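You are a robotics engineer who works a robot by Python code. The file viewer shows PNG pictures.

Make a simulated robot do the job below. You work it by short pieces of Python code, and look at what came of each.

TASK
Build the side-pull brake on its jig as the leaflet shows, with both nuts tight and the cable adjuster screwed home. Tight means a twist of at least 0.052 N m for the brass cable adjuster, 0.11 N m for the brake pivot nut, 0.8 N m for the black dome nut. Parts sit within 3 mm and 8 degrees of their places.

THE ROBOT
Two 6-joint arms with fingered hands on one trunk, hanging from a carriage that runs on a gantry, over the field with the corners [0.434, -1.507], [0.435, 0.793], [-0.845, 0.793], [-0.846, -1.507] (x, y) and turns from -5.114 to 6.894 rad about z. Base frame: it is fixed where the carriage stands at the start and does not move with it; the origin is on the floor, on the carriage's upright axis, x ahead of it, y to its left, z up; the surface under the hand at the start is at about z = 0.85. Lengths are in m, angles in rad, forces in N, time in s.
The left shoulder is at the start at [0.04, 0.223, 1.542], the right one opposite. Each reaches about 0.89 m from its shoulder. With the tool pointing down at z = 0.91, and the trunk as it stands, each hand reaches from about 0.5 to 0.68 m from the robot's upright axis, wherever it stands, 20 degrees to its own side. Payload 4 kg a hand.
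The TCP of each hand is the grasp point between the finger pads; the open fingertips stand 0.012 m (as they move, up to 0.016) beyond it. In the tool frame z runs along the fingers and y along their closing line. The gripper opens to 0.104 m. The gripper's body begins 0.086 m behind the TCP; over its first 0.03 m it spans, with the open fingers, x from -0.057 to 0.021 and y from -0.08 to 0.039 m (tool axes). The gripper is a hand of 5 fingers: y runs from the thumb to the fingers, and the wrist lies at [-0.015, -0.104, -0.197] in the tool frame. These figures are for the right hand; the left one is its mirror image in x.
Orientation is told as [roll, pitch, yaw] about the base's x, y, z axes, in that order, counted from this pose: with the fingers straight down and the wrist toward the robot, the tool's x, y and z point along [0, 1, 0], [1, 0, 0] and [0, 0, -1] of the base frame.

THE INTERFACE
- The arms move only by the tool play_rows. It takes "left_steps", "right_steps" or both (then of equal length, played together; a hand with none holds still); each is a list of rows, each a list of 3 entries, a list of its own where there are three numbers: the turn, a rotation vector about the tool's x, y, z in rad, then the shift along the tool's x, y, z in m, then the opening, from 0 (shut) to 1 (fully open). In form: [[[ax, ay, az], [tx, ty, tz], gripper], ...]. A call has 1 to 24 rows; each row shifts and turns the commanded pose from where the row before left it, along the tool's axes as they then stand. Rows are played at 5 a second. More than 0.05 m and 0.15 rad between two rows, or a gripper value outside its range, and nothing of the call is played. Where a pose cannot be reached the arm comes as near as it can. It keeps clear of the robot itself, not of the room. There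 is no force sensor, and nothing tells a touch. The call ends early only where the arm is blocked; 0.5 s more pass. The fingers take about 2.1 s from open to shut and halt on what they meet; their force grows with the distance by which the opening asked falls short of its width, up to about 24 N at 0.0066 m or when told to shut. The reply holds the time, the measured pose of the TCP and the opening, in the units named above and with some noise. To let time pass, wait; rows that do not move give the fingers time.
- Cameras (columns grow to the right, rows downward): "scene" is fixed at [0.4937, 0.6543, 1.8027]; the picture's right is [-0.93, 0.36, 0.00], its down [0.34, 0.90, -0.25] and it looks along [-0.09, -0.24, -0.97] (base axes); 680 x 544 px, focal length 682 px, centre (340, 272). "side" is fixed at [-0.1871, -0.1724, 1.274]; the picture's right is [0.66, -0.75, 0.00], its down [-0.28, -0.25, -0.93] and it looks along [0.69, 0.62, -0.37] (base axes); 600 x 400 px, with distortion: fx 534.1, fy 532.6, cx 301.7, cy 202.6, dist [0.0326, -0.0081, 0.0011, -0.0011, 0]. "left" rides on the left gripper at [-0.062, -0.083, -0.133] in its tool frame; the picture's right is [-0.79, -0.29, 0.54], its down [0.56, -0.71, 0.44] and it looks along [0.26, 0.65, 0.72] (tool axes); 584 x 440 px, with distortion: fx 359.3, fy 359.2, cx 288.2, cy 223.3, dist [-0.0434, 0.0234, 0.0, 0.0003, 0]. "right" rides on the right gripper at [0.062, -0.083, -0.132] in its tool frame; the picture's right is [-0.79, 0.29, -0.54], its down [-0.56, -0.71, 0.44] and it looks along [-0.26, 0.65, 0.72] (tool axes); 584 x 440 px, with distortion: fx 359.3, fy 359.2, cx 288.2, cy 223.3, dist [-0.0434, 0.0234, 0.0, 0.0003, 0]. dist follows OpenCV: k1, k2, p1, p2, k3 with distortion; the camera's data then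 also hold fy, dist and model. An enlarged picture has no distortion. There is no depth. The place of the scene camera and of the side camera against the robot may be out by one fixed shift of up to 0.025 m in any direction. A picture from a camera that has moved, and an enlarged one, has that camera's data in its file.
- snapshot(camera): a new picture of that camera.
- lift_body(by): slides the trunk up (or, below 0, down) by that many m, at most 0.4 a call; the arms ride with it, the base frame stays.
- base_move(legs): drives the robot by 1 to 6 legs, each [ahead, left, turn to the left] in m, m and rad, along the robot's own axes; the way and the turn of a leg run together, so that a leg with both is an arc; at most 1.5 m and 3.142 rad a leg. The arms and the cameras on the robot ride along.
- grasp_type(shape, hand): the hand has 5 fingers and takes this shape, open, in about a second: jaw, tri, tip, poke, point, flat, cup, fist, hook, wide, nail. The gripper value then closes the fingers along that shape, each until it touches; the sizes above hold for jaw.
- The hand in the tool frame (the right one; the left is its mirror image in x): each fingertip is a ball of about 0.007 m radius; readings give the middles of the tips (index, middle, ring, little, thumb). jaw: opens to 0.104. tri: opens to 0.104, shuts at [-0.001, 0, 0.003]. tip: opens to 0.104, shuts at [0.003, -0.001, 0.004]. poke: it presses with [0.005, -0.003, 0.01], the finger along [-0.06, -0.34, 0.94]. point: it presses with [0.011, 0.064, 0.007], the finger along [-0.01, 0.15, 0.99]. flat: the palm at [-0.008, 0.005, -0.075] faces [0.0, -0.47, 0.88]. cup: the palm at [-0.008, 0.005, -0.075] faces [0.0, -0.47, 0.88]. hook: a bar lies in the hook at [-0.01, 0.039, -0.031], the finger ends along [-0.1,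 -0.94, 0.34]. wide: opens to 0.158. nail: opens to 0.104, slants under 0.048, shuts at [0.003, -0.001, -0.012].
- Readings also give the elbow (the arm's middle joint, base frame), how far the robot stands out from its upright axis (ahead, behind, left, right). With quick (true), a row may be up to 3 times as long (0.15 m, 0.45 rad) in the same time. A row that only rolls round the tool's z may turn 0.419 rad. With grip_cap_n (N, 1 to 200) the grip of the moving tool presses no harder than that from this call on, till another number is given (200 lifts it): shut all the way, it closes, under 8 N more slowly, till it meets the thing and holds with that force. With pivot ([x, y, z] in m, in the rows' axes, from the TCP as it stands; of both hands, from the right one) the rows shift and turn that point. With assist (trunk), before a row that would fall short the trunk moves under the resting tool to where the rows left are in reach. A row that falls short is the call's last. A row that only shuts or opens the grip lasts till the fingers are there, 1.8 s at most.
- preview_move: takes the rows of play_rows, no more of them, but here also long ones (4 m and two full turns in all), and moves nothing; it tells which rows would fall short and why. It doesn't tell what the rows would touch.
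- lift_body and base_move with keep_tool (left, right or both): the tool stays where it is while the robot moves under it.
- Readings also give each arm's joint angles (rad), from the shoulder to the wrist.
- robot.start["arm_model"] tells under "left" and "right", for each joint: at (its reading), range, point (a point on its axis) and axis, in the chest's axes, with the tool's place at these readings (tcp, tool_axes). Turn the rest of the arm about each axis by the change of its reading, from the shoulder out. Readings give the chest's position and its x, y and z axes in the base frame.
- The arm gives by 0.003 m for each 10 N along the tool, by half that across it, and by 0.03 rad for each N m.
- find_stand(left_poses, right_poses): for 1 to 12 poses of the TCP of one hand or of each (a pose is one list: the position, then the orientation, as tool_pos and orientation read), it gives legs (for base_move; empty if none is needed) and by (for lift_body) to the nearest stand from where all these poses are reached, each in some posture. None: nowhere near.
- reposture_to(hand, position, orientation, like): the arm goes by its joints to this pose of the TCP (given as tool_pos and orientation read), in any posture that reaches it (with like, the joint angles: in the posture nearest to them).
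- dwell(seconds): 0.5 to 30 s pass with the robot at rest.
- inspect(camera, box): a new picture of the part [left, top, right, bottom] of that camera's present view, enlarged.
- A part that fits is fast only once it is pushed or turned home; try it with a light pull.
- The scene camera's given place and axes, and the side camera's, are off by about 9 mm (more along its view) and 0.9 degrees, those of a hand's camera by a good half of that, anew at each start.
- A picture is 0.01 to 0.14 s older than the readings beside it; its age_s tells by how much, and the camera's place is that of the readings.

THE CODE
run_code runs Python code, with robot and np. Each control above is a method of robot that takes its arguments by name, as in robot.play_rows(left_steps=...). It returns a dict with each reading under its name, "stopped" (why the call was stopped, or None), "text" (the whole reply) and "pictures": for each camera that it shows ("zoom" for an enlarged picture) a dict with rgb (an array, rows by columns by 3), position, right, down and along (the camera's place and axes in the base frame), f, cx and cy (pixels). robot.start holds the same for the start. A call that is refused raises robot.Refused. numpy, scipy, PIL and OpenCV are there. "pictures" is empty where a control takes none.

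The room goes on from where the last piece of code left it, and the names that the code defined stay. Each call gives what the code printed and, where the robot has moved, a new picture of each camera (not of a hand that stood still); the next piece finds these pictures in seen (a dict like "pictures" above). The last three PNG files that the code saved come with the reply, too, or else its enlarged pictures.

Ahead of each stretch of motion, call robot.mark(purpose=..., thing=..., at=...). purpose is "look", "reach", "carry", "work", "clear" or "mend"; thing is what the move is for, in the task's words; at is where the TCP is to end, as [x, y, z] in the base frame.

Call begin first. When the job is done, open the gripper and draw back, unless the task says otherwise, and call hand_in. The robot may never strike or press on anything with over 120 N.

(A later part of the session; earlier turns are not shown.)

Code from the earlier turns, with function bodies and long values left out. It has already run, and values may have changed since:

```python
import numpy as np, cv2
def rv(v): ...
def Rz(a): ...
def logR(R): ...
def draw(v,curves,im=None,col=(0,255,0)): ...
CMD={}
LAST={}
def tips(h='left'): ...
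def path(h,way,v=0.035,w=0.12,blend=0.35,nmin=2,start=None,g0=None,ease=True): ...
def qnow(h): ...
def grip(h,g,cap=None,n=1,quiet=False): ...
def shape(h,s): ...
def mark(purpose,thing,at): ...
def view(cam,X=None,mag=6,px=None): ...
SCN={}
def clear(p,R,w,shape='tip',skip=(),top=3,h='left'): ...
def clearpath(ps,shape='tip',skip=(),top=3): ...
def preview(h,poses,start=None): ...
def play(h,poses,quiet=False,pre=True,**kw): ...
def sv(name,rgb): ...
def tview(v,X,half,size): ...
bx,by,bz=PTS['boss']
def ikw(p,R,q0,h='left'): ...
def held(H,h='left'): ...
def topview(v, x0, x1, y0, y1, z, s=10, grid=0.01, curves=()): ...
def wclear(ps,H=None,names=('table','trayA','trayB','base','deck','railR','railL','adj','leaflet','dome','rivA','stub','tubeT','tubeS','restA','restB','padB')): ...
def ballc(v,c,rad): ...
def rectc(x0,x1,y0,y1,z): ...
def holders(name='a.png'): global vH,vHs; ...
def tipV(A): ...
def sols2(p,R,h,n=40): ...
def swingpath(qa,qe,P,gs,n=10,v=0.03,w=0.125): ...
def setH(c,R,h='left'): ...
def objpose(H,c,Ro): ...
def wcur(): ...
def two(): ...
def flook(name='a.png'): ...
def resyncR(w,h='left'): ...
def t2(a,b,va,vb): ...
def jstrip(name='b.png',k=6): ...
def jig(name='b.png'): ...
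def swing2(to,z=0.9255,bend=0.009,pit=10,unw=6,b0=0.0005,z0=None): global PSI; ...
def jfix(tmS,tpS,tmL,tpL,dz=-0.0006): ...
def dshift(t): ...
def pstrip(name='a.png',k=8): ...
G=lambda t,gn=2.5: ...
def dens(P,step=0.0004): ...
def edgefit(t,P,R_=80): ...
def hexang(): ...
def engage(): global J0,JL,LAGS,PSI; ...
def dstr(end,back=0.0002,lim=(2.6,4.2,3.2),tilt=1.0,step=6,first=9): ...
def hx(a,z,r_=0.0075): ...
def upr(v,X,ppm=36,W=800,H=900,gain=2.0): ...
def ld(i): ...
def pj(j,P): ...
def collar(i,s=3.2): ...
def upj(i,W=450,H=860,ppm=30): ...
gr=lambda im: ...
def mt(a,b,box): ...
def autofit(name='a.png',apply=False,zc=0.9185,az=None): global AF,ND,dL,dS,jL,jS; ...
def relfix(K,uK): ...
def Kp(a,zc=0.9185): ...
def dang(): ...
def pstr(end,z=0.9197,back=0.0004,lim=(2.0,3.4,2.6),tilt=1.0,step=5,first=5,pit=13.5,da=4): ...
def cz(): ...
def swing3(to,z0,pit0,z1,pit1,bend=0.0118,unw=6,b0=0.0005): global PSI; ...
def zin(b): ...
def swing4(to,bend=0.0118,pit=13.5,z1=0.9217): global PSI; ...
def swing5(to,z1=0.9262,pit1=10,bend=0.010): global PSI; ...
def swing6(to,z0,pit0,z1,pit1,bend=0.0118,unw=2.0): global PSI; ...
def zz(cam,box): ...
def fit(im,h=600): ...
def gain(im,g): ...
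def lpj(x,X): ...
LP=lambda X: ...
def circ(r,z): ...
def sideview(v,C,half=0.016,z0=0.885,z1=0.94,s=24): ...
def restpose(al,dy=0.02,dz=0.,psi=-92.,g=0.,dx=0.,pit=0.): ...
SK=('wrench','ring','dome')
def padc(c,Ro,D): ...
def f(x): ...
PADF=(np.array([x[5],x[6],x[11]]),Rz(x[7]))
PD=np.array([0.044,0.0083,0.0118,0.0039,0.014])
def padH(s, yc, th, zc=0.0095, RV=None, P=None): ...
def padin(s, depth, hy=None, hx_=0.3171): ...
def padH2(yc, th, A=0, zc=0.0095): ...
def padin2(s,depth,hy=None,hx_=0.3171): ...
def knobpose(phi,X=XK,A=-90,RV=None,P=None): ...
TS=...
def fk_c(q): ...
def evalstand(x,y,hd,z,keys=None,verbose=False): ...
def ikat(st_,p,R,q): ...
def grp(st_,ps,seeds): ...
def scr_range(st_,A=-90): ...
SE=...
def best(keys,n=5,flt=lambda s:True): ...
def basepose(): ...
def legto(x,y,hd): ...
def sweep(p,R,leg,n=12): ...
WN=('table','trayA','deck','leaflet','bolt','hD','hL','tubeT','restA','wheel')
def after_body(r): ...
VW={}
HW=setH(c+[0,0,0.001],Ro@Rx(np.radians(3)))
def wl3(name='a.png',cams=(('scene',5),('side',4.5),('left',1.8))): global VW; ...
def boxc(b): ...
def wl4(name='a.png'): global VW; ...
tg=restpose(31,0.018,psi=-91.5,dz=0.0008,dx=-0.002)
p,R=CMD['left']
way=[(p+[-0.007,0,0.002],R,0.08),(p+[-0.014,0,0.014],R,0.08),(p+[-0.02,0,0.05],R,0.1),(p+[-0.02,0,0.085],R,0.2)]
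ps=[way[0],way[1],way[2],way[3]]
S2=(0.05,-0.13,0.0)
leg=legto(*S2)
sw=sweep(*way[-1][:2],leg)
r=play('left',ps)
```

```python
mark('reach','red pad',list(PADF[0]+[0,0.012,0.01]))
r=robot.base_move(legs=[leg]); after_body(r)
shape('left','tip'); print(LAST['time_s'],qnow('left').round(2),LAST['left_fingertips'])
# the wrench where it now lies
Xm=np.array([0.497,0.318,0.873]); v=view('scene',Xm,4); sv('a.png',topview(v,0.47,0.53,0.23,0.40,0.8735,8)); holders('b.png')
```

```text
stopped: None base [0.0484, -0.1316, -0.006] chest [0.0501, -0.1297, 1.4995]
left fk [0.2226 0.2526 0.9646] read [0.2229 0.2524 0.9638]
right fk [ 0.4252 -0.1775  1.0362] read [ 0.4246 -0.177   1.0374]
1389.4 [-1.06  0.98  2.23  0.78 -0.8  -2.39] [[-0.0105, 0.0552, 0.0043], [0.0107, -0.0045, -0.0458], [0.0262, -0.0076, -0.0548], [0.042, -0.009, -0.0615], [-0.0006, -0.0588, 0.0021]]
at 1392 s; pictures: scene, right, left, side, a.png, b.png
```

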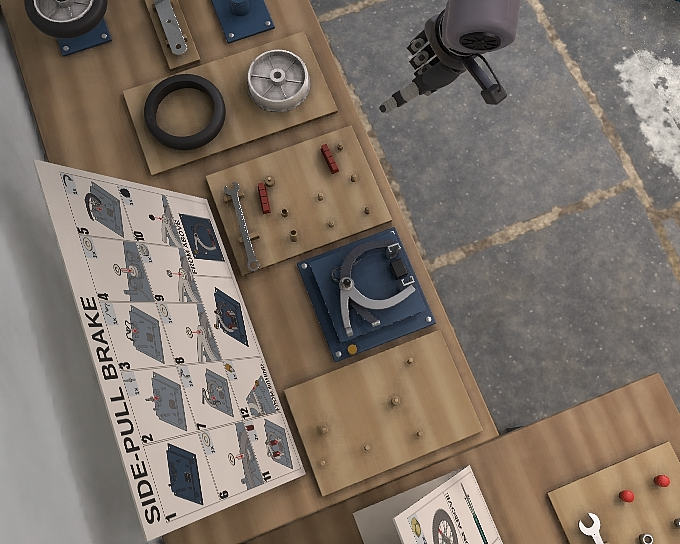

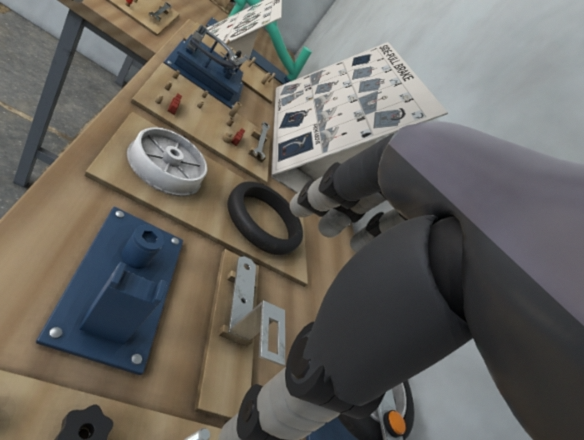

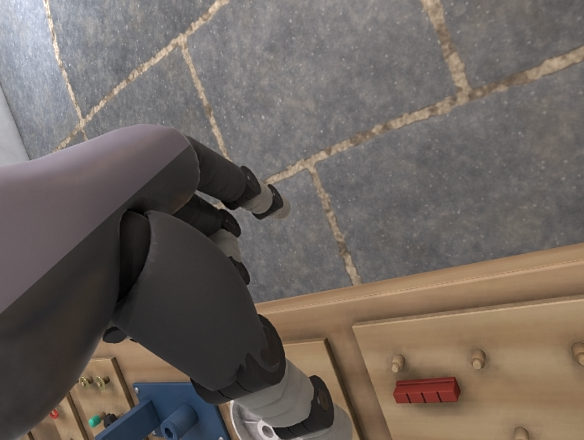

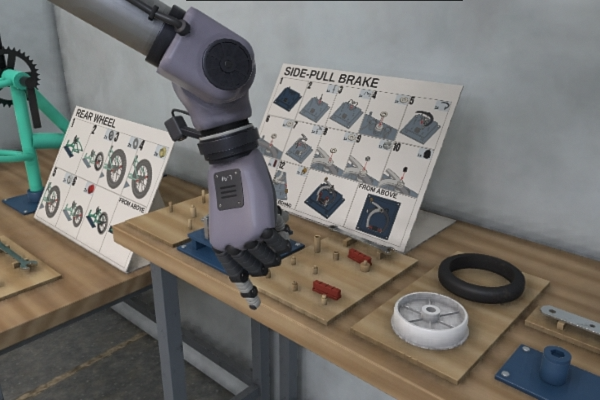

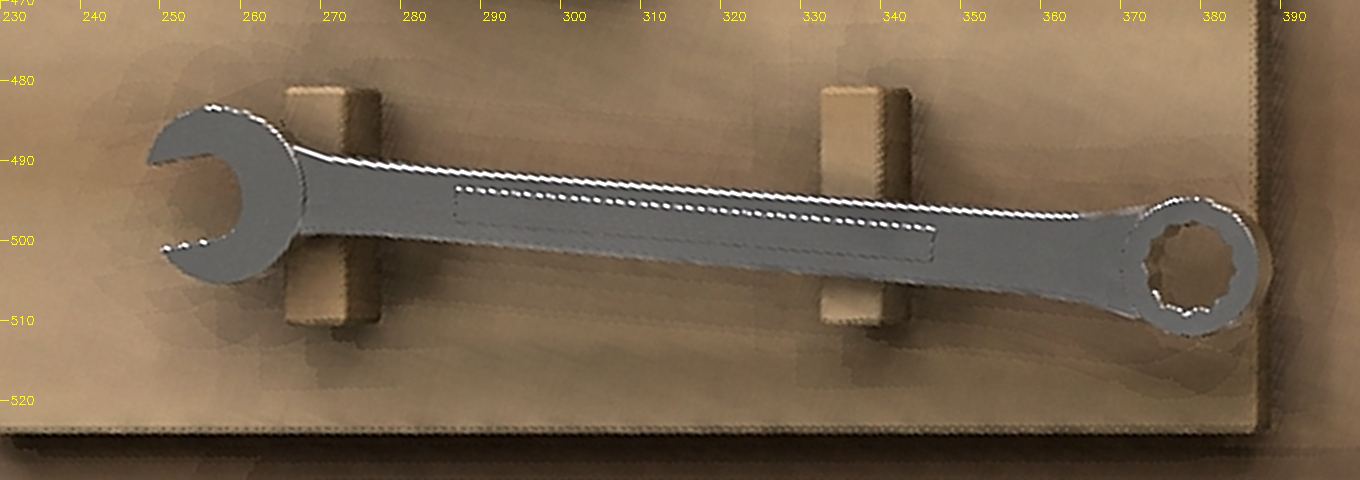

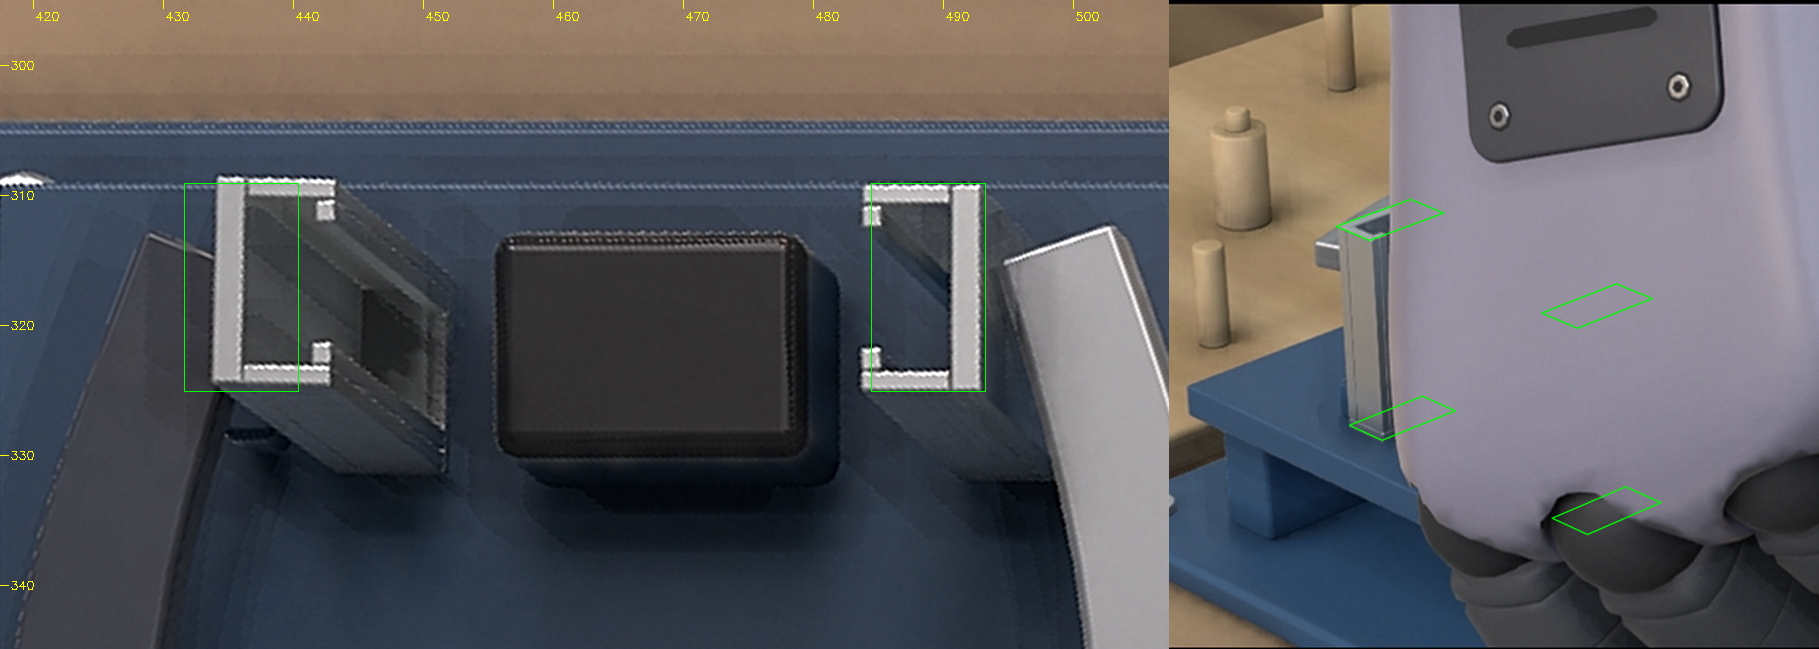

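```python
SCN['wrench']=('cap',np.array([0.4942,0.2573,0.872]),np.array([0.5034,0.3787,0.872]),0.006); SCN['ring']=('cyl',0.5034,0.3787,0.009,0.875)
SCN['dome']=('cyl',bx,by,0.006,0.9355); SK=()
for th in (45,50,55):
    for yc in (0.009,0.014):
        H=padH(-1,yc,th); p,R=objpose(H,*PADF); print(th,yc,clear(p,R,0.015,'tip',skip=('padF',),top=4))
    H=padH(-1,-0.015,th); p,R=objpose(H,PADF[0]+[0.003,0.028,0],PADF[1]); print('   pick',clear(p,R,0.015,'tip',skip=('padF',),top=4),[q.round(2) for q in sols2(p,R,'left',10)])
    for d in (-0.012,0.028):
        p,R=objpose(H,*padin(-1,d)); print('   place',clear(p,R,0.010,'tip',skip=('hD',),top=2),[q.round(2) for q in sols2(p,R,'left',10)])
```

```text
45 0.009 [(-3.0, 'thumb', 'peg4'), (-0.5, 'thumb', 'trayA'), (1.2, 'index', 'trayA'), (7.5, 'thumb', 'table')]
45 0.014 [(-0.8, 'thumb', 'peg4'), (-0.5, 'thumb', 'trayA'), (1.2, 'index', 'trayA'), (7.5, 'thumb', 'table')]
   pick [(-0.7, 'thumb', 'peg4'), (-0.5, 'thumb', 'trayA'), (1.2, 'index', 'trayA'), (7.5, 'thumb', 'table')] [array([-0.42,  0.15,  1.69,  2.06,  0.89, -2.4 ]), array([-0.39,  0.06,  1.28, -1.51, -0.79,  1.24])]
   place [(50.8, 'ring', 'hL'), (51.6, 'ring', 'lt5')] [array([-0.39,  1.08,  1.  ,  2.37, -0.97, -0.64]), array([-0.31,  0.91,  0.64, -0.79,  1.14,  2.18])]
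   place [(11.8, 'ring', 'lt5'), (11.8, 'ring', 'lt6')] [array([-0.16,  0.95,  0.76,  2.18, -1.09, -0.71]), array([-0.02,  0.81,  0.24, -0.97,  1.28,  2.02])]
50 0.009 [(-4.5, 'thumb', 'peg4'), (-0.5, 'thumb', 'trayA'), (1.4, 'index', 'trayA'), (7.5, 'thumb', 'table')]
50 0.014 [(-2.5, 'thumb', 'peg4'), (-0.5, 'thumb', 'trayA'), (1.4, 'index', 'trayA'), (7.5, 'thumb', 'table')]
   pick [(-2.3, 'thumb', 'peg4'), (-0.5, 'thumb', 'trayA'), (1.4, 'index', 'trayA'), (7.5, 'thumb', 'table')] [array([-0.4 ,  0.09,  1.65,  1.91,  0.9 , -2.37])]
   place [(55.2, 'thumb', 'dk7'), (55.2, 'thumb', 'hL')] [array([-0.5 ,  1.14,  1.13,  2.42, -0.8 , -0.65]), array([-0.44,  0.95,  0.81, -0.73,  0.98,  2.18])]
   place [(17.3, 'ring', 'lt5'), (17.3, 'ring', 'lt6')] [array([-0.23,  0.84,  0.54, -0.87,  1.08,  2.09]), array([-0.31,  0.99,  0.96,  2.22, -0.91, -0.67])]
55 0.009 [(-5.9, 'thumb', 'peg4'), (-0.6, 'thumb', 'trayA'), (1.5, 'index', 'trayA'), (2.0, 'cam', 'table')]
55 0.014 [(-4.1, 'thumb', 'peg4'), (-0.6, 'thumb', 'trayA'), (1.5, 'index', 'trayA'), (2.0, 'cam', 'table')]
   pick [(-3.8, 'thumb', 'peg4'), (-0.6, 'cam', 'trayW'), (-0.6, 'thumb', 'trayA'), (1.5, 'index', 'trayA')] [array([-0.38,  0.04,  1.58,  1.75,  0.92, -2.32]), array([-0.34,  0.04,  1.14, -1.72, -0.91,  1.33])]
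   place [(55.2, 'thumb', 'dk7'), (55.2, 'thumb', 'hL')] [array([-0.61,  1.21,  1.25,  2.46, -0.64, -0.67])]
   place [(18.5, 'thumb', 'dk7'), (20.7, 'index', 'dk6')] [array([-0.35,  0.87,  0.73, -0.83,  0.92,  2.11]), array([-0.43,  1.04,  1.11,  2.22, -0.75, -0.63])]
at 1392 s; pictures: none, as the robot has not moved
```

```python
def cl2(p,R,w,skip,n=2,shape='tip'):
    return [c for c in clear(p,R,w,shape,skip=skip,top=8) if not(c[2] in('trayA','table') and c[1] in('index','thumb'))][:n]
for th in (10,20,30):
    print(th,[(yc,cl2(*objpose(padH(-1,yc,th),*PADF),0.015,('padF',),1)) for yc in (0.004,0.008,0.012)])
for dxy_ in ((0.012,0.02),(0.018,0.012),(0.022,0.015),(0.01,0.034)):
    for th in (45,50):
        p,R=objpose(padH(-1,-0.015,th),PADF[0]+[*dxy_,0],PADF[1]); q,m=ikat((0.0501,-0.1297,-0.006,1.4995),p,R,[-0.39,0.06,1.28,-1.51,-0.79,1.24])
        print(dxy_,th,cl2(p,R,0.015,('padF',)),q if q is None else q.round(2),round(m,2))
```

```text
10 [(0.004, [(1.8, 'thumb', 'peg4')]), (0.008, [(5.5, 'thumb', 'peg4')]), (0.012, [(9.0, 'thumb', 'peg4')])]
20 [(0.004, [(0.7, 'thumb', 'peg4')]), (0.008, [(3.5, 'thumb', 'peg4')]), (0.012, [(6.1, 'thumb', 'peg4')])]
30 [(0.004, [(-1.4, 'thumb', 'peg4')]), (0.008, [(1.2, 'thumb', 'peg4')]), (0.012, [(3.0, 'thumb', 'peg4')])]
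(0.012, 0.02) 45 [(1.6, 'thumb', 'peg4'), (13.3, 'cam', 'wheel')] [-0.37  0.04  1.27 -1.52 -0.79  1.23] 0.14
(0.012, 0.02) 50 [(0.8, 'thumb', 'peg4'), (5.9, 'cam', 'wheel')] [-0.34  0.03  1.2  -1.63 -0.85  1.28] 0.13
(0.018, 0.012) 45 [(7.6, 'thumb', 'peg4'), (10.6, 'cam', 'wheel')] [-0.35  0.02  1.26 -1.53 -0.79  1.22] 0.12
(0.018, 0.012) 50 [(2.7, 'cam', 'wheel'), (7.4, 'thumb', 'peg4')] [-0.33  0.01  1.19 -1.64 -0.85  1.27] 0.11
(0.022, 0.015) 45 [(7.5, 'cam', 'wheel'), (10.6, 'thumb', 'peg4')] [-0.34  0.03  1.25 -1.52 -0.79  1.21] 0.13
(0.022, 0.015) 50 [(-1.5, 'cam', 'wheel'), (8.8, 'cam', 'trayW')] [-0.32  0.02  1.18 -1.63 -0.85  1.27] 0.12
(0.01, 0.034) 45 [(5.4, 'thumb', 'peg4'), (13.7, 'cam', 'wheel')] [-0.37  0.07  1.27 -1.49 -0.78  1.23] 0.17
(0.01, 0.034) 50 [(3.2, 'thumb', 'peg4'), (5.9, 'cam', 'wheel')] [-0.35  0.06  1.2  -1.61 -0.84  1.28] 0.16
at 1392 s; pictures: none, as the robot has not moved
```

```python
H1=padH(-1,0.008,15); p1,R1=objpose(H1,*PADF)
qa=qnow('left'); ph=p1+[0,-0.005,0.035]; qe=ikw(ph,R1,[-0.45,0.15,1.6,-0.6,-0.6,0.8]); print(qe.round(2))
P_=[CMD['left'][0],np.array([0.26,0.25,0.985]),np.array([0.33,0.255,0.97]),ph]
ps,qq=swingpath(qa,qe,np.array(P_),[1.0,0.3,0.16],v=0.03,w=0.14)
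ps+=[(p1+[0,-0.003,0.022],R1,0.16),(p1+[0,-0.002,0.014],R1,0.16),(p1+[0,-0.002,0.014],R1,0.16)]
print(len(ps),clearpath(ps,'tip'),qq[::4].round(2))
print(preview('left',ps[:24]) if True else '')
```

```text
[-0.53  0.18  1.74 -0.55 -0.7   0.74]
26 [(6.1, 'thumb', 'padF', 24), (7.7, 'index', 'padF', 24), (8.5, 'thumb', 'peg4', 24)] [[-1.06  0.96  2.23  0.75 -0.8  -2.32]
 [-1.    0.77  2.25  0.53 -0.78 -1.8 ]
 [-0.9   0.57  2.22  0.32 -0.77 -1.31]
 [-0.79  0.41  2.15  0.1  -0.75 -0.8 ]
 [-0.68  0.29  2.03 -0.15 -0.73 -0.21]
 [-0.57  0.2   1.84 -0.43 -0.71  0.46]]
[]
at 1394 s; pictures: scene, side
```

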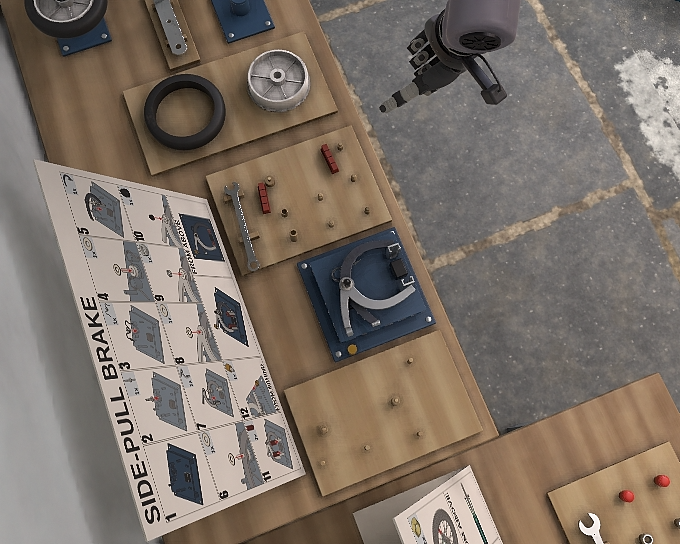

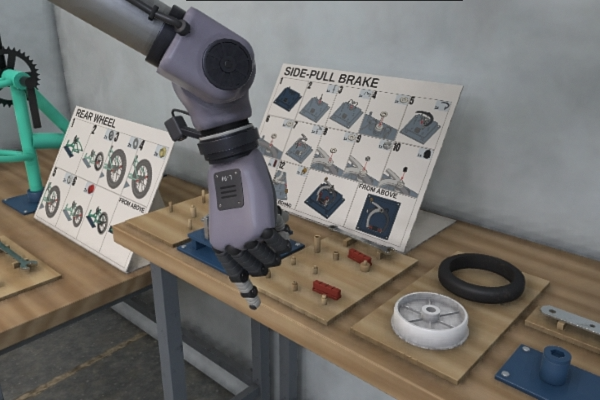

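```python
r=play('left',ps,grip_cap_n=200)
def tipsW(): 
    p,R=CMD['left']; return p+tips('left')@R.T
def pcur(v,PAD=None):
    T_=tipsW(); return (padc(*PAD,PD) if PAD is not None else [])+[ballc(v,T_[0],0.0071),ballc(v,T_[4],0.0078)]
def pl4(X,PAD,extra=[],cams=(('scene',6,150),('side',6,130),('left',3,200),('right',6,110)),name='a.png',size=640,g=1.5):
    global PV
    PV={}; ims=[]
    for cm,m,h_ in cams:
        try:
            t=tview(view(cm,X,m),X,h_,size); PV[cm]=t; ims.append(draw(G(t,g),pcur(t,PAD)+extra))
        except Exception as e: print(cm,e); ims.append(np.zeros((size,size,3),np.uint8))
    sv(name,np.vstack([np.hstack(ims[:2]),np.hstack(ims[2:])]) if len(ims)==4 else np.hstack(ims))
pl4(PADF[0]+[0,0.004,0.016],PADF); print(tips('left')[[0,4]])
```

```text
left727 t 1402.4 cmd [0.3419 0.2704 0.8855] rpy [14.4 -4.2 19.2] w 0.0159 | read-cmd [-0.3 -0.5 -0.1] fk-cmd [-0.8 -0.8 -0. ] rot [0. 2. 3.] 
[[-0.0071  0.0146  0.0039]
 [ 0.     -0.0166  0.003 ]]
at 1402 s; pictures: scene, left, side, a.png
```

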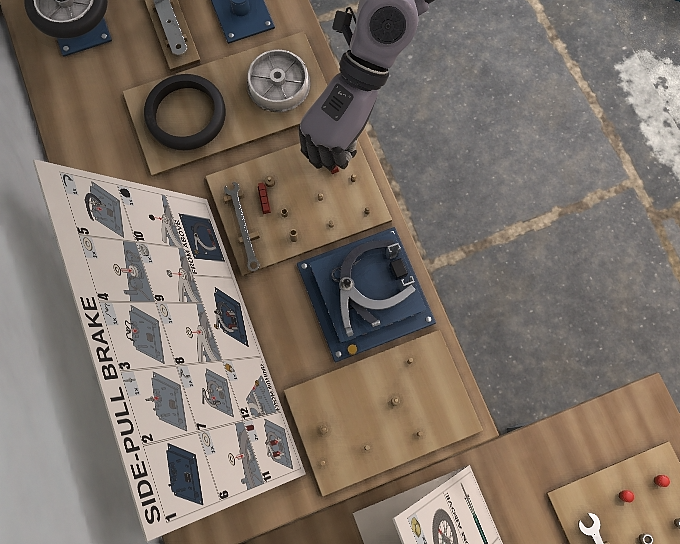

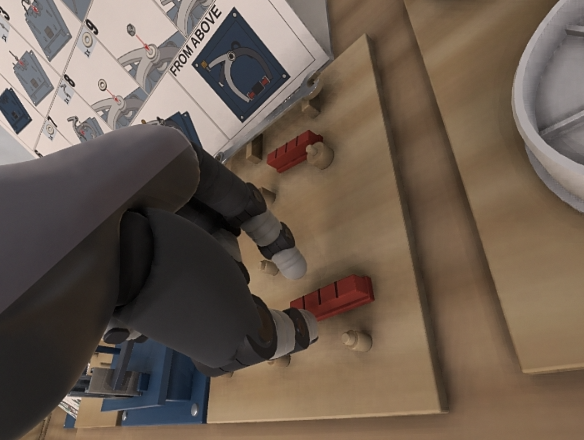

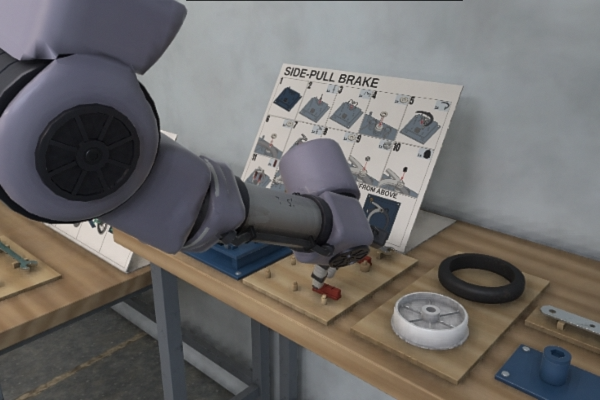

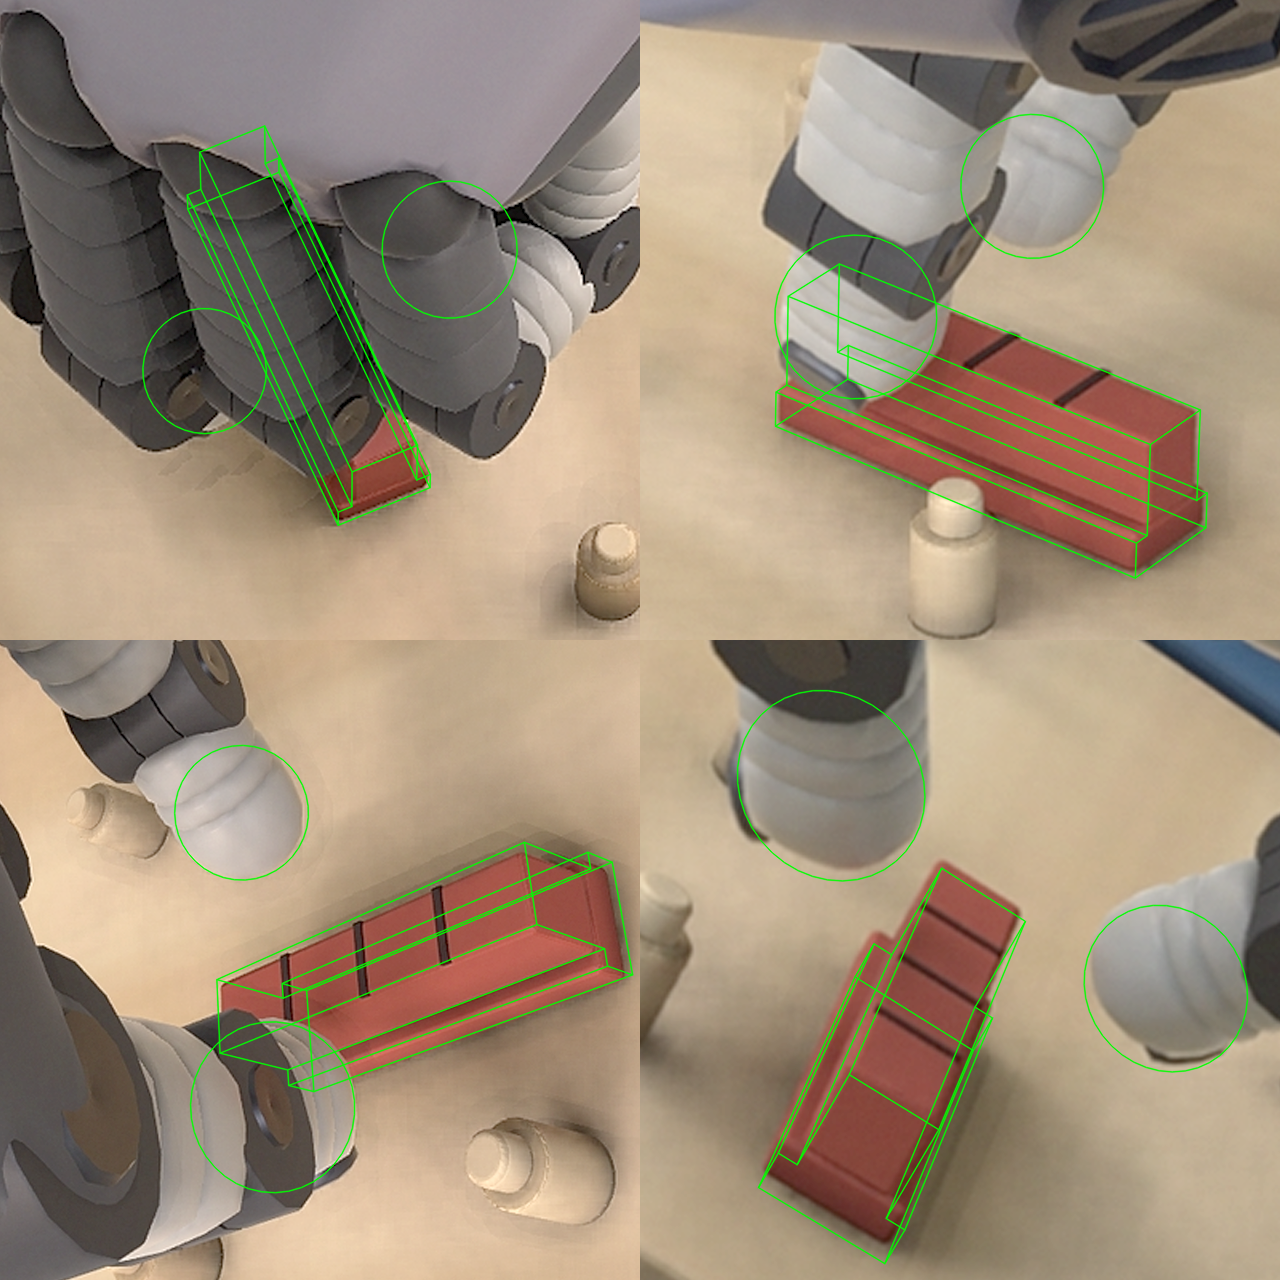

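```python
r=play('left',[(p1+[0,-0.001,0.006],R1,0.16),(p1+[0,0,0.0003],R1,0.16),(p1+[0,0,0.0003],R1,0.16)],True)
r=grip('left',0.0,cap=8); print(tips('left')[[0,4]])
pl4(PADF[0]+[0,0.004,0.012],PADF)
```

```text
left729 t 1404.7 cmd [0.3419 0.2724 0.8718] rpy [14.4 -4.2 19.2] w 0.0052 | read-cmd [-0.8  0.5  0.6] fk-cmd [ 0.6 -0.   0.8] rot [0. 2. 3.] 
[[-0.0061  0.0086  0.0041]
 [ 0.0004 -0.0081  0.0029]]
at 1405 s; pictures: scene, left, side, a.png
```

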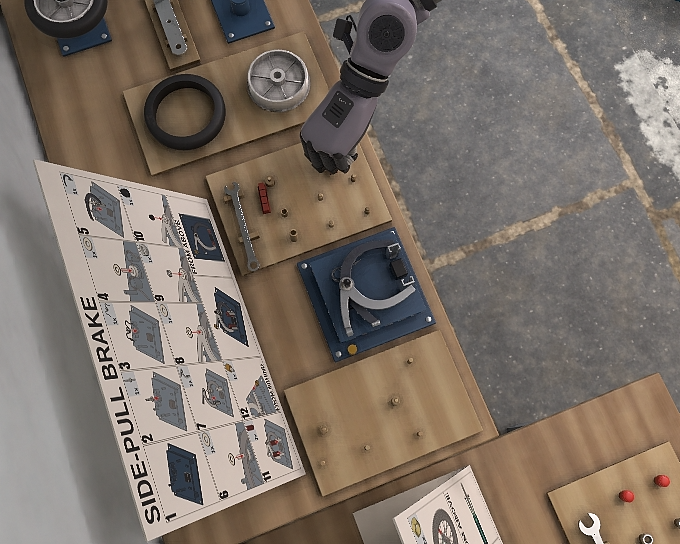

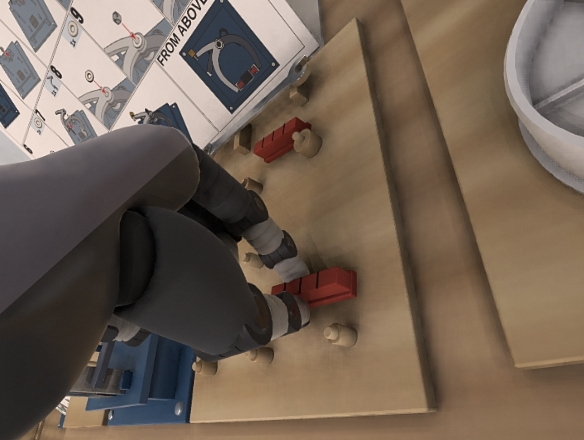

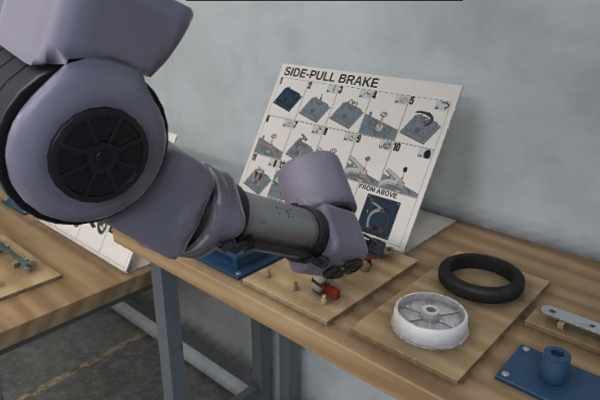

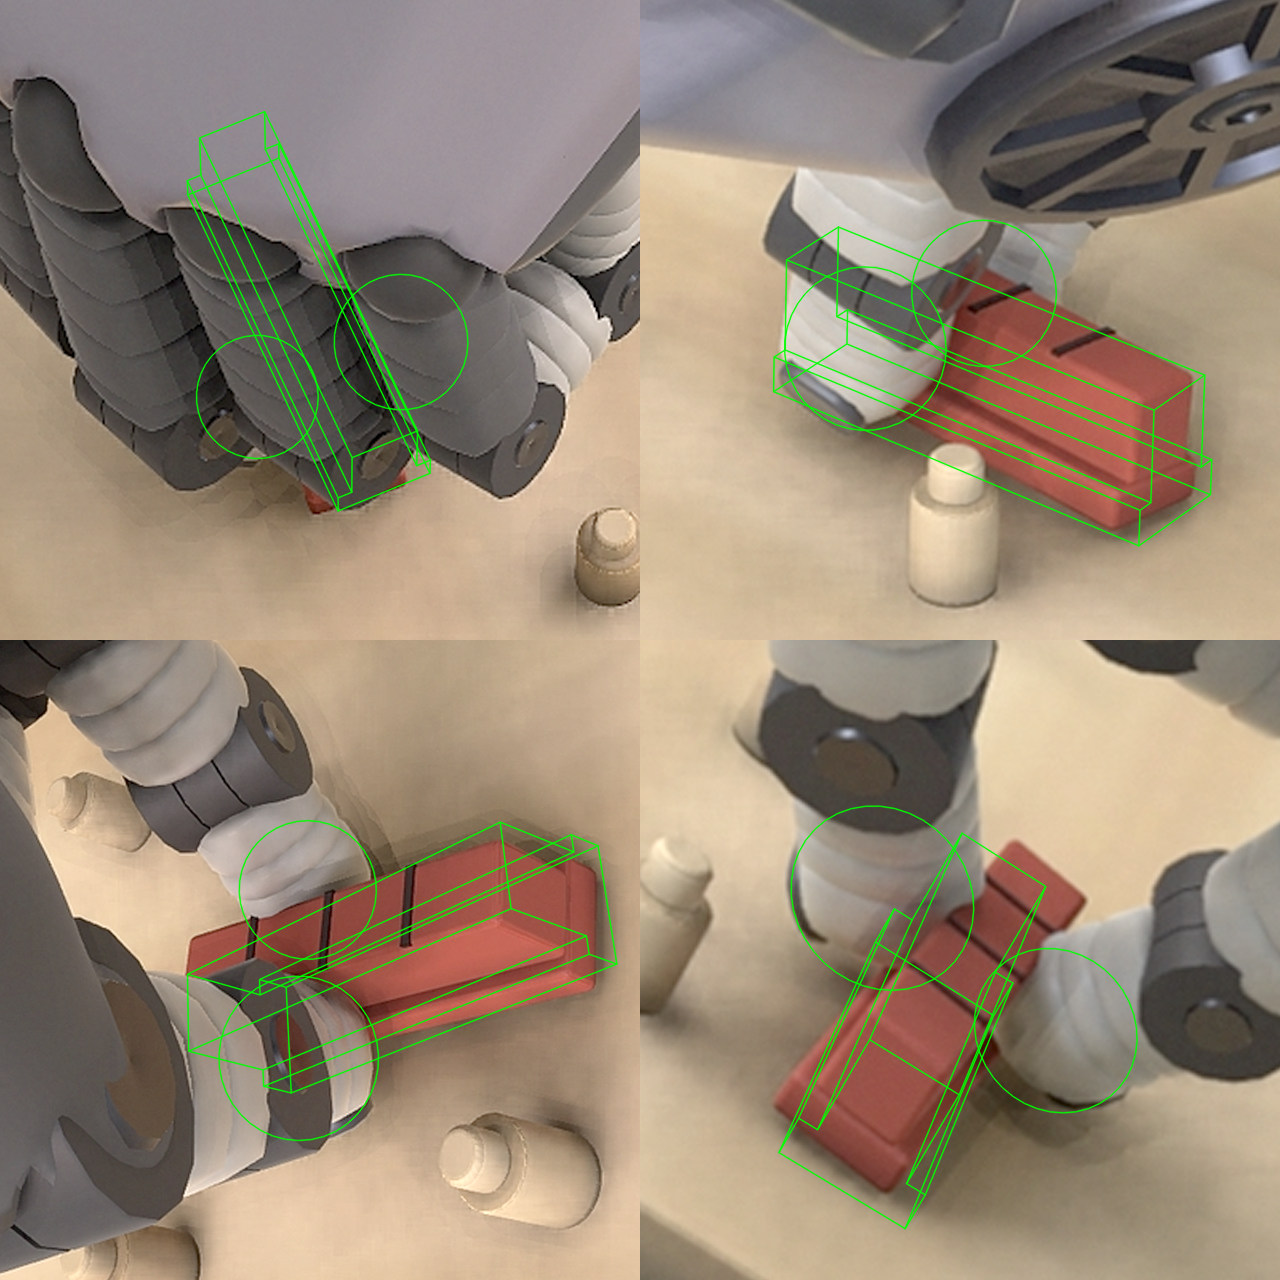

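```python
mark('carry','red pad',list(p1+[0.015,0.023,0]))
d=np.array([0.015,0.023,0])
r=play('left',[(p1+d*f+[0,0,z],R1,0.0) for f,z in ((0.15,0.0015),(0.55,0.002),(0.9,0.0012),(1,0.0003))],True)
PADF2=(PADF[0]+d+[0.001,0.0012,0],Rz(np.radians(-3.3)))
RV6=tipV(6)
H2=padH(-1,-0.015,45,RV=RV6); p2,R2=objpose(H2,*PADF2)
mark('reach','red pad',list(p2))
r=grip('left',0.17,cap=200,quiet=True)
ps=path('left',[(p2+[0,0,0.004],R2,0.17)],v=0.012,w=0.13); ps+=[ps[-1]]
SCN['padF']=('cap',PADF2[0]+PADF2[1]@[0,0.018,0.008],PADF2[0]+PADF2[1]@[0,-0.018,0.008],0.0045)
print(len(ps),clearpath(ps,'tip',top=5),clearpath(ps,'tip',skip=('padF','trayA','table')))
pl4(PADF2[0]+[0,-0.004,0.012],PADF2)
```

```text
8 [(0.2, 'thumb', 'trayA', 0), (1.2, 'index', 'trayA', 0), (3.0, 'thumb', 'padF', 6), (3.6, 'index', 'padF', 0), (3.7, 'thumb', 'peg4', 6)] [(3.7, 'thumb', 'peg4', 6), (7.5, 'index', 'peg2', 0), (12.4, 'thumb', 'peg3', 0)]
at 1408 s; pictures: scene, left, side, a.png
```

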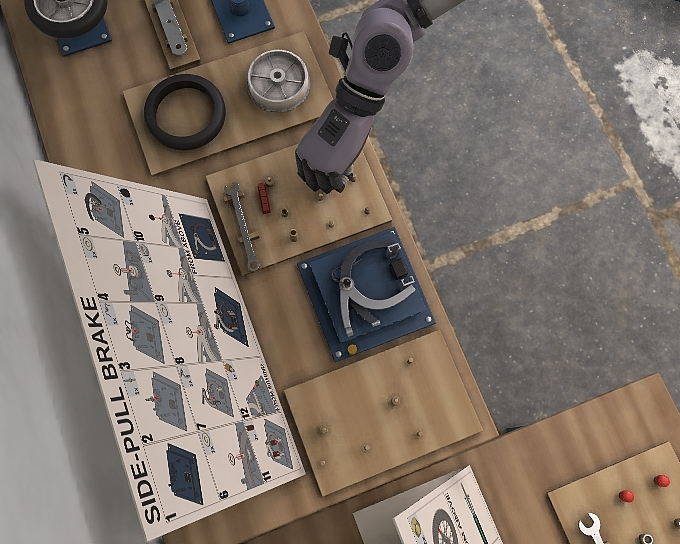

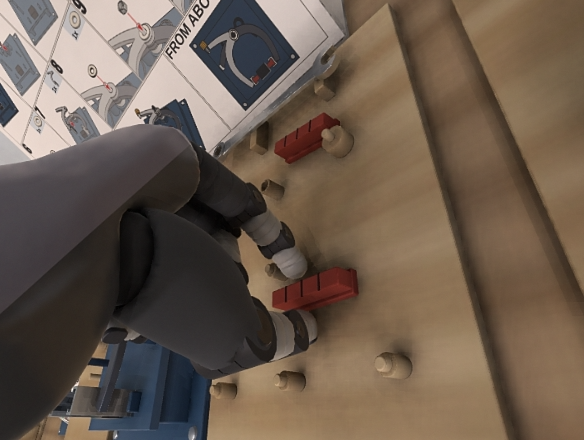

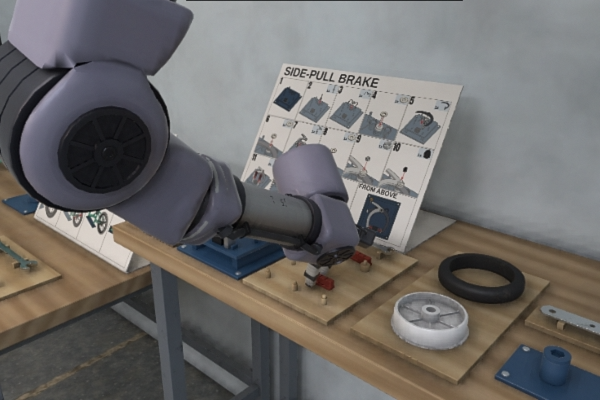

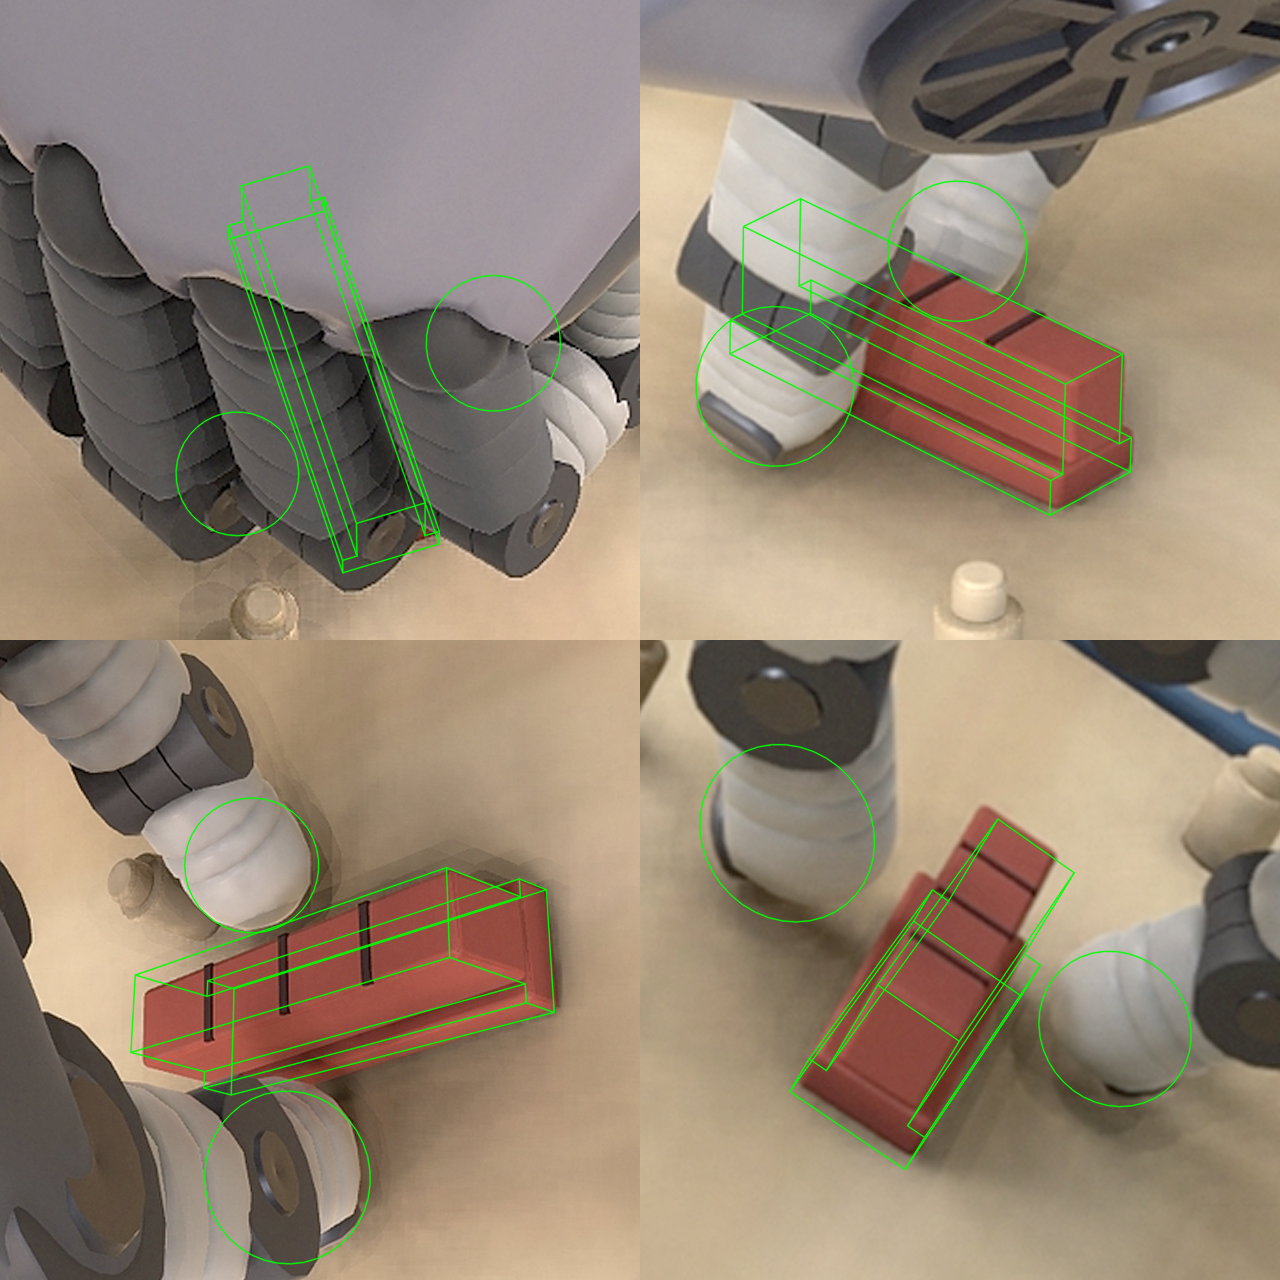

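```python
PADF2=(PADF2[0]+[-0.0008,0,0],Rz(np.radians(-0.8)))
H2=padH(-1,-0.0145,45,RV=tipV(4),zc=0.009); p2,R2=objpose(H2,*PADF2)
p,R=CMD['left']
ps=path('left',[((p+p2)/2+[0,0,0.004],R@rv(0.5*logR(R.T@R2)),0.17),(p2+[0,0,0.0005],R2,0.16)],v=0.012,w=0.13); ps+=[ps[-1]]
print(len(ps),clearpath(ps,'tip',top=5))
r=play('left',ps)
pl4(PADF2[0]+[0,-0.004,0.012],PADF2)
```

```text
8 [(-1.4, 'thumb', 'trayA', 6), (1.4, 'index', 'trayA', 0), (2.3, 'thumb', 'padF', 6), (2.5, 'thumb', 'peg4', 6), (3.6, 'index', 'padF', 0)]
left732 t 1410.0 cmd [0.3571 0.2718 0.8723] rpy [ 43.3 -14.6  14.2] w 0.0139 | read-cmd [ 0.3 -0.3  1.7] fk-cmd [-1.1 -0.4  0.5] rot [3. 1. 0.]
at 1410 s; pictures: scene, left, side, a.png
```

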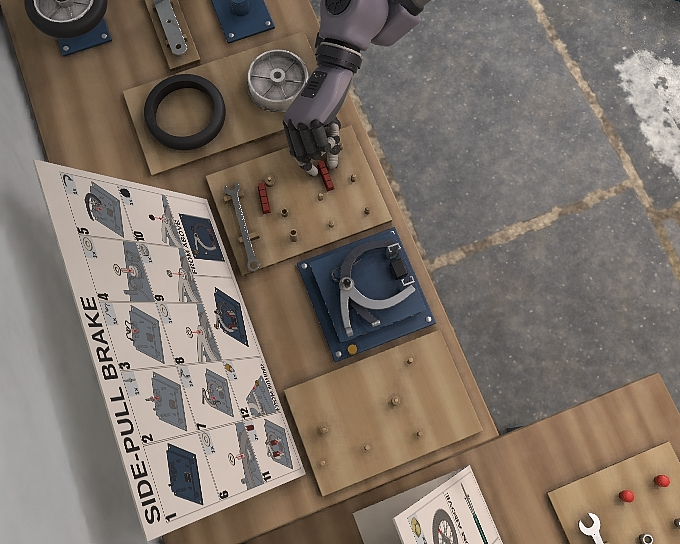

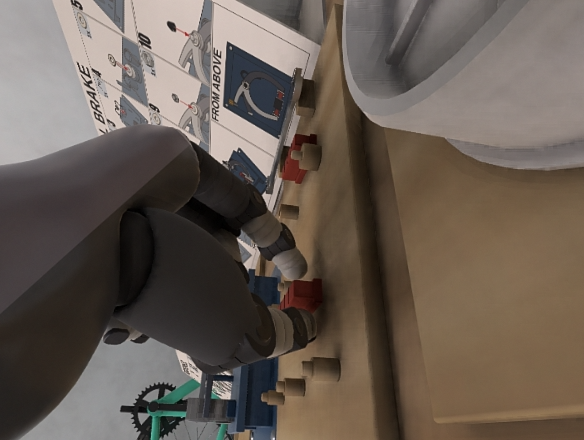

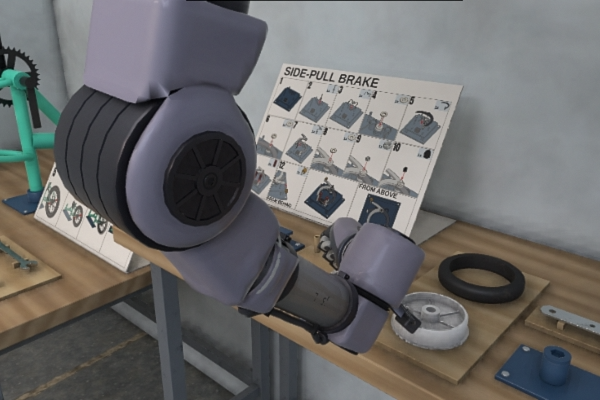

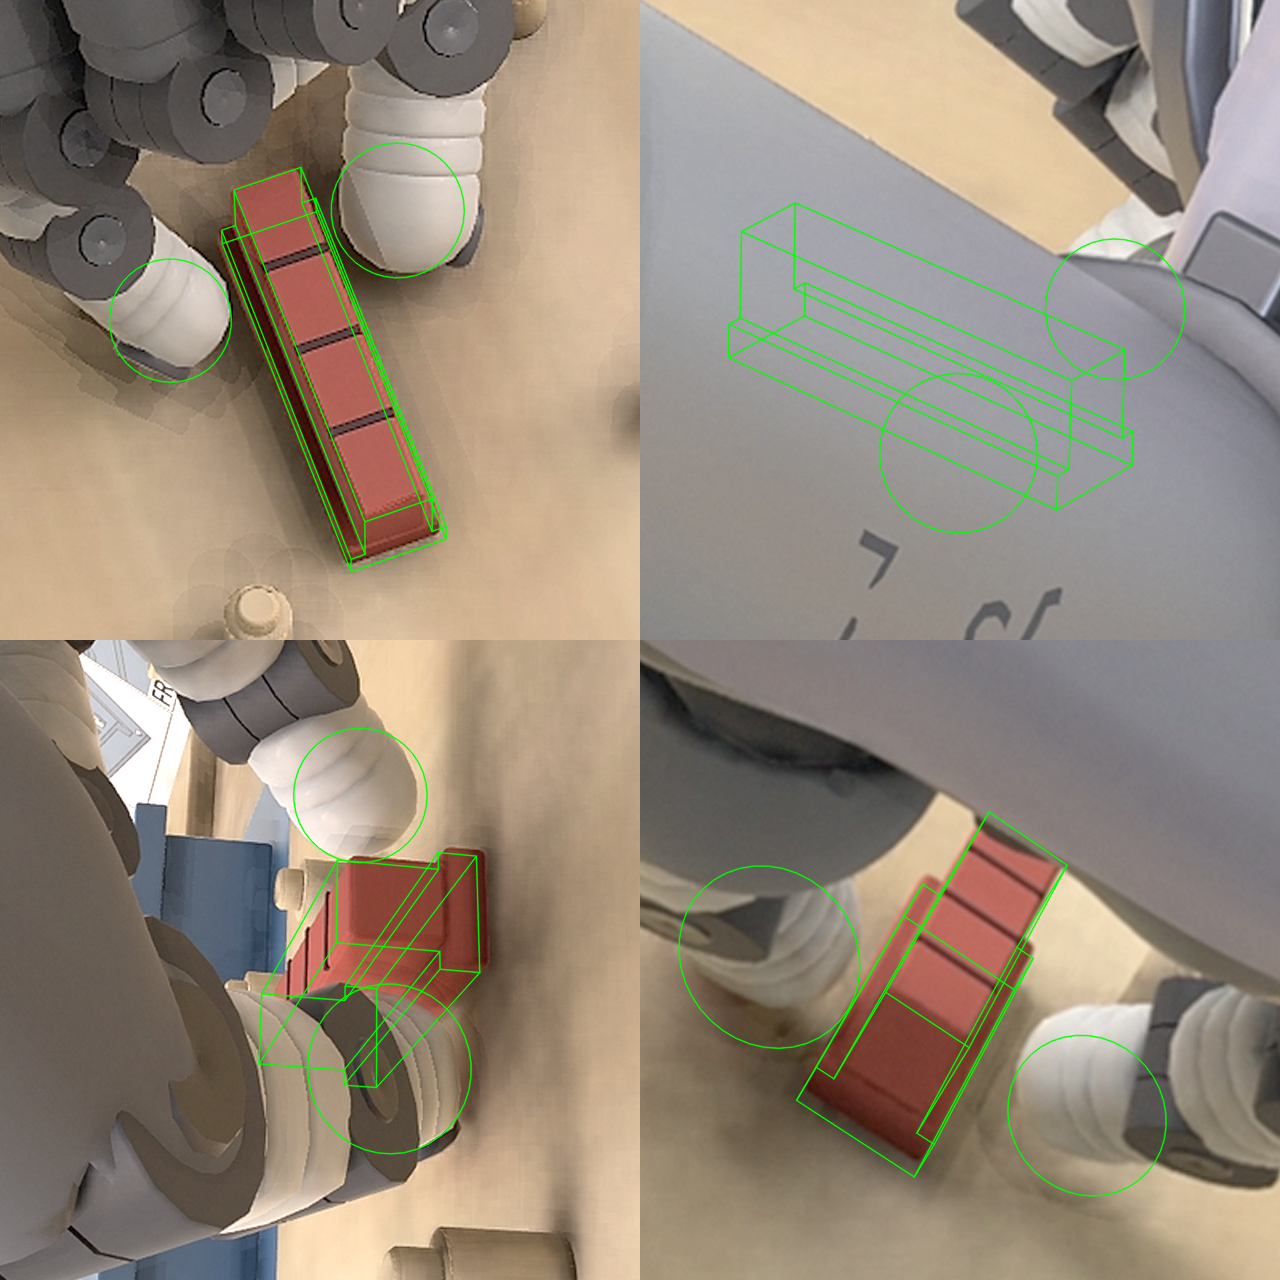

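```python
r=play('left',[(p2+[0,0.001,0],R2,0.16)],True)
r=grip('left',0.0,cap=9); print(tips('left')[[0,4]])
HP=setH(*PADF2)
mark('carry','red pad',list(objpose(HP,*padin(-1,0.0))[0]))
p,R=CMD['left']; r=play('left',[(p+[0,0,z],R,0.0) for z in (0.004,0.012,0.022,0.022)])
pl4(held(HP)[0],held(HP))
```

```text
left734 t 1412.0 cmd [0.3571 0.2728 0.8718] rpy [ 43.1 -14.7  14.2] w 0.0068 | read-cmd [-1.1  1.2 -0.7] fk-cmd [-0.2  0.7 -0.1] rot [ 2. -2. -0.] 
[[-0.0053  0.0072  0.0042]
 [ 0.     -0.0103  0.0023]]
left735 t 1413.0 cmd [0.3571 0.2728 0.8938] rpy [ 43.1 -14.7  14.2] w 0.0063 | read-cmd [-1.4 -0.7 -0.4] fk-cmd [-1.1  0.8 -0.3] rot [ 2. -2. -0.]
at 1413 s; pictures: scene, left, side, a.png
```

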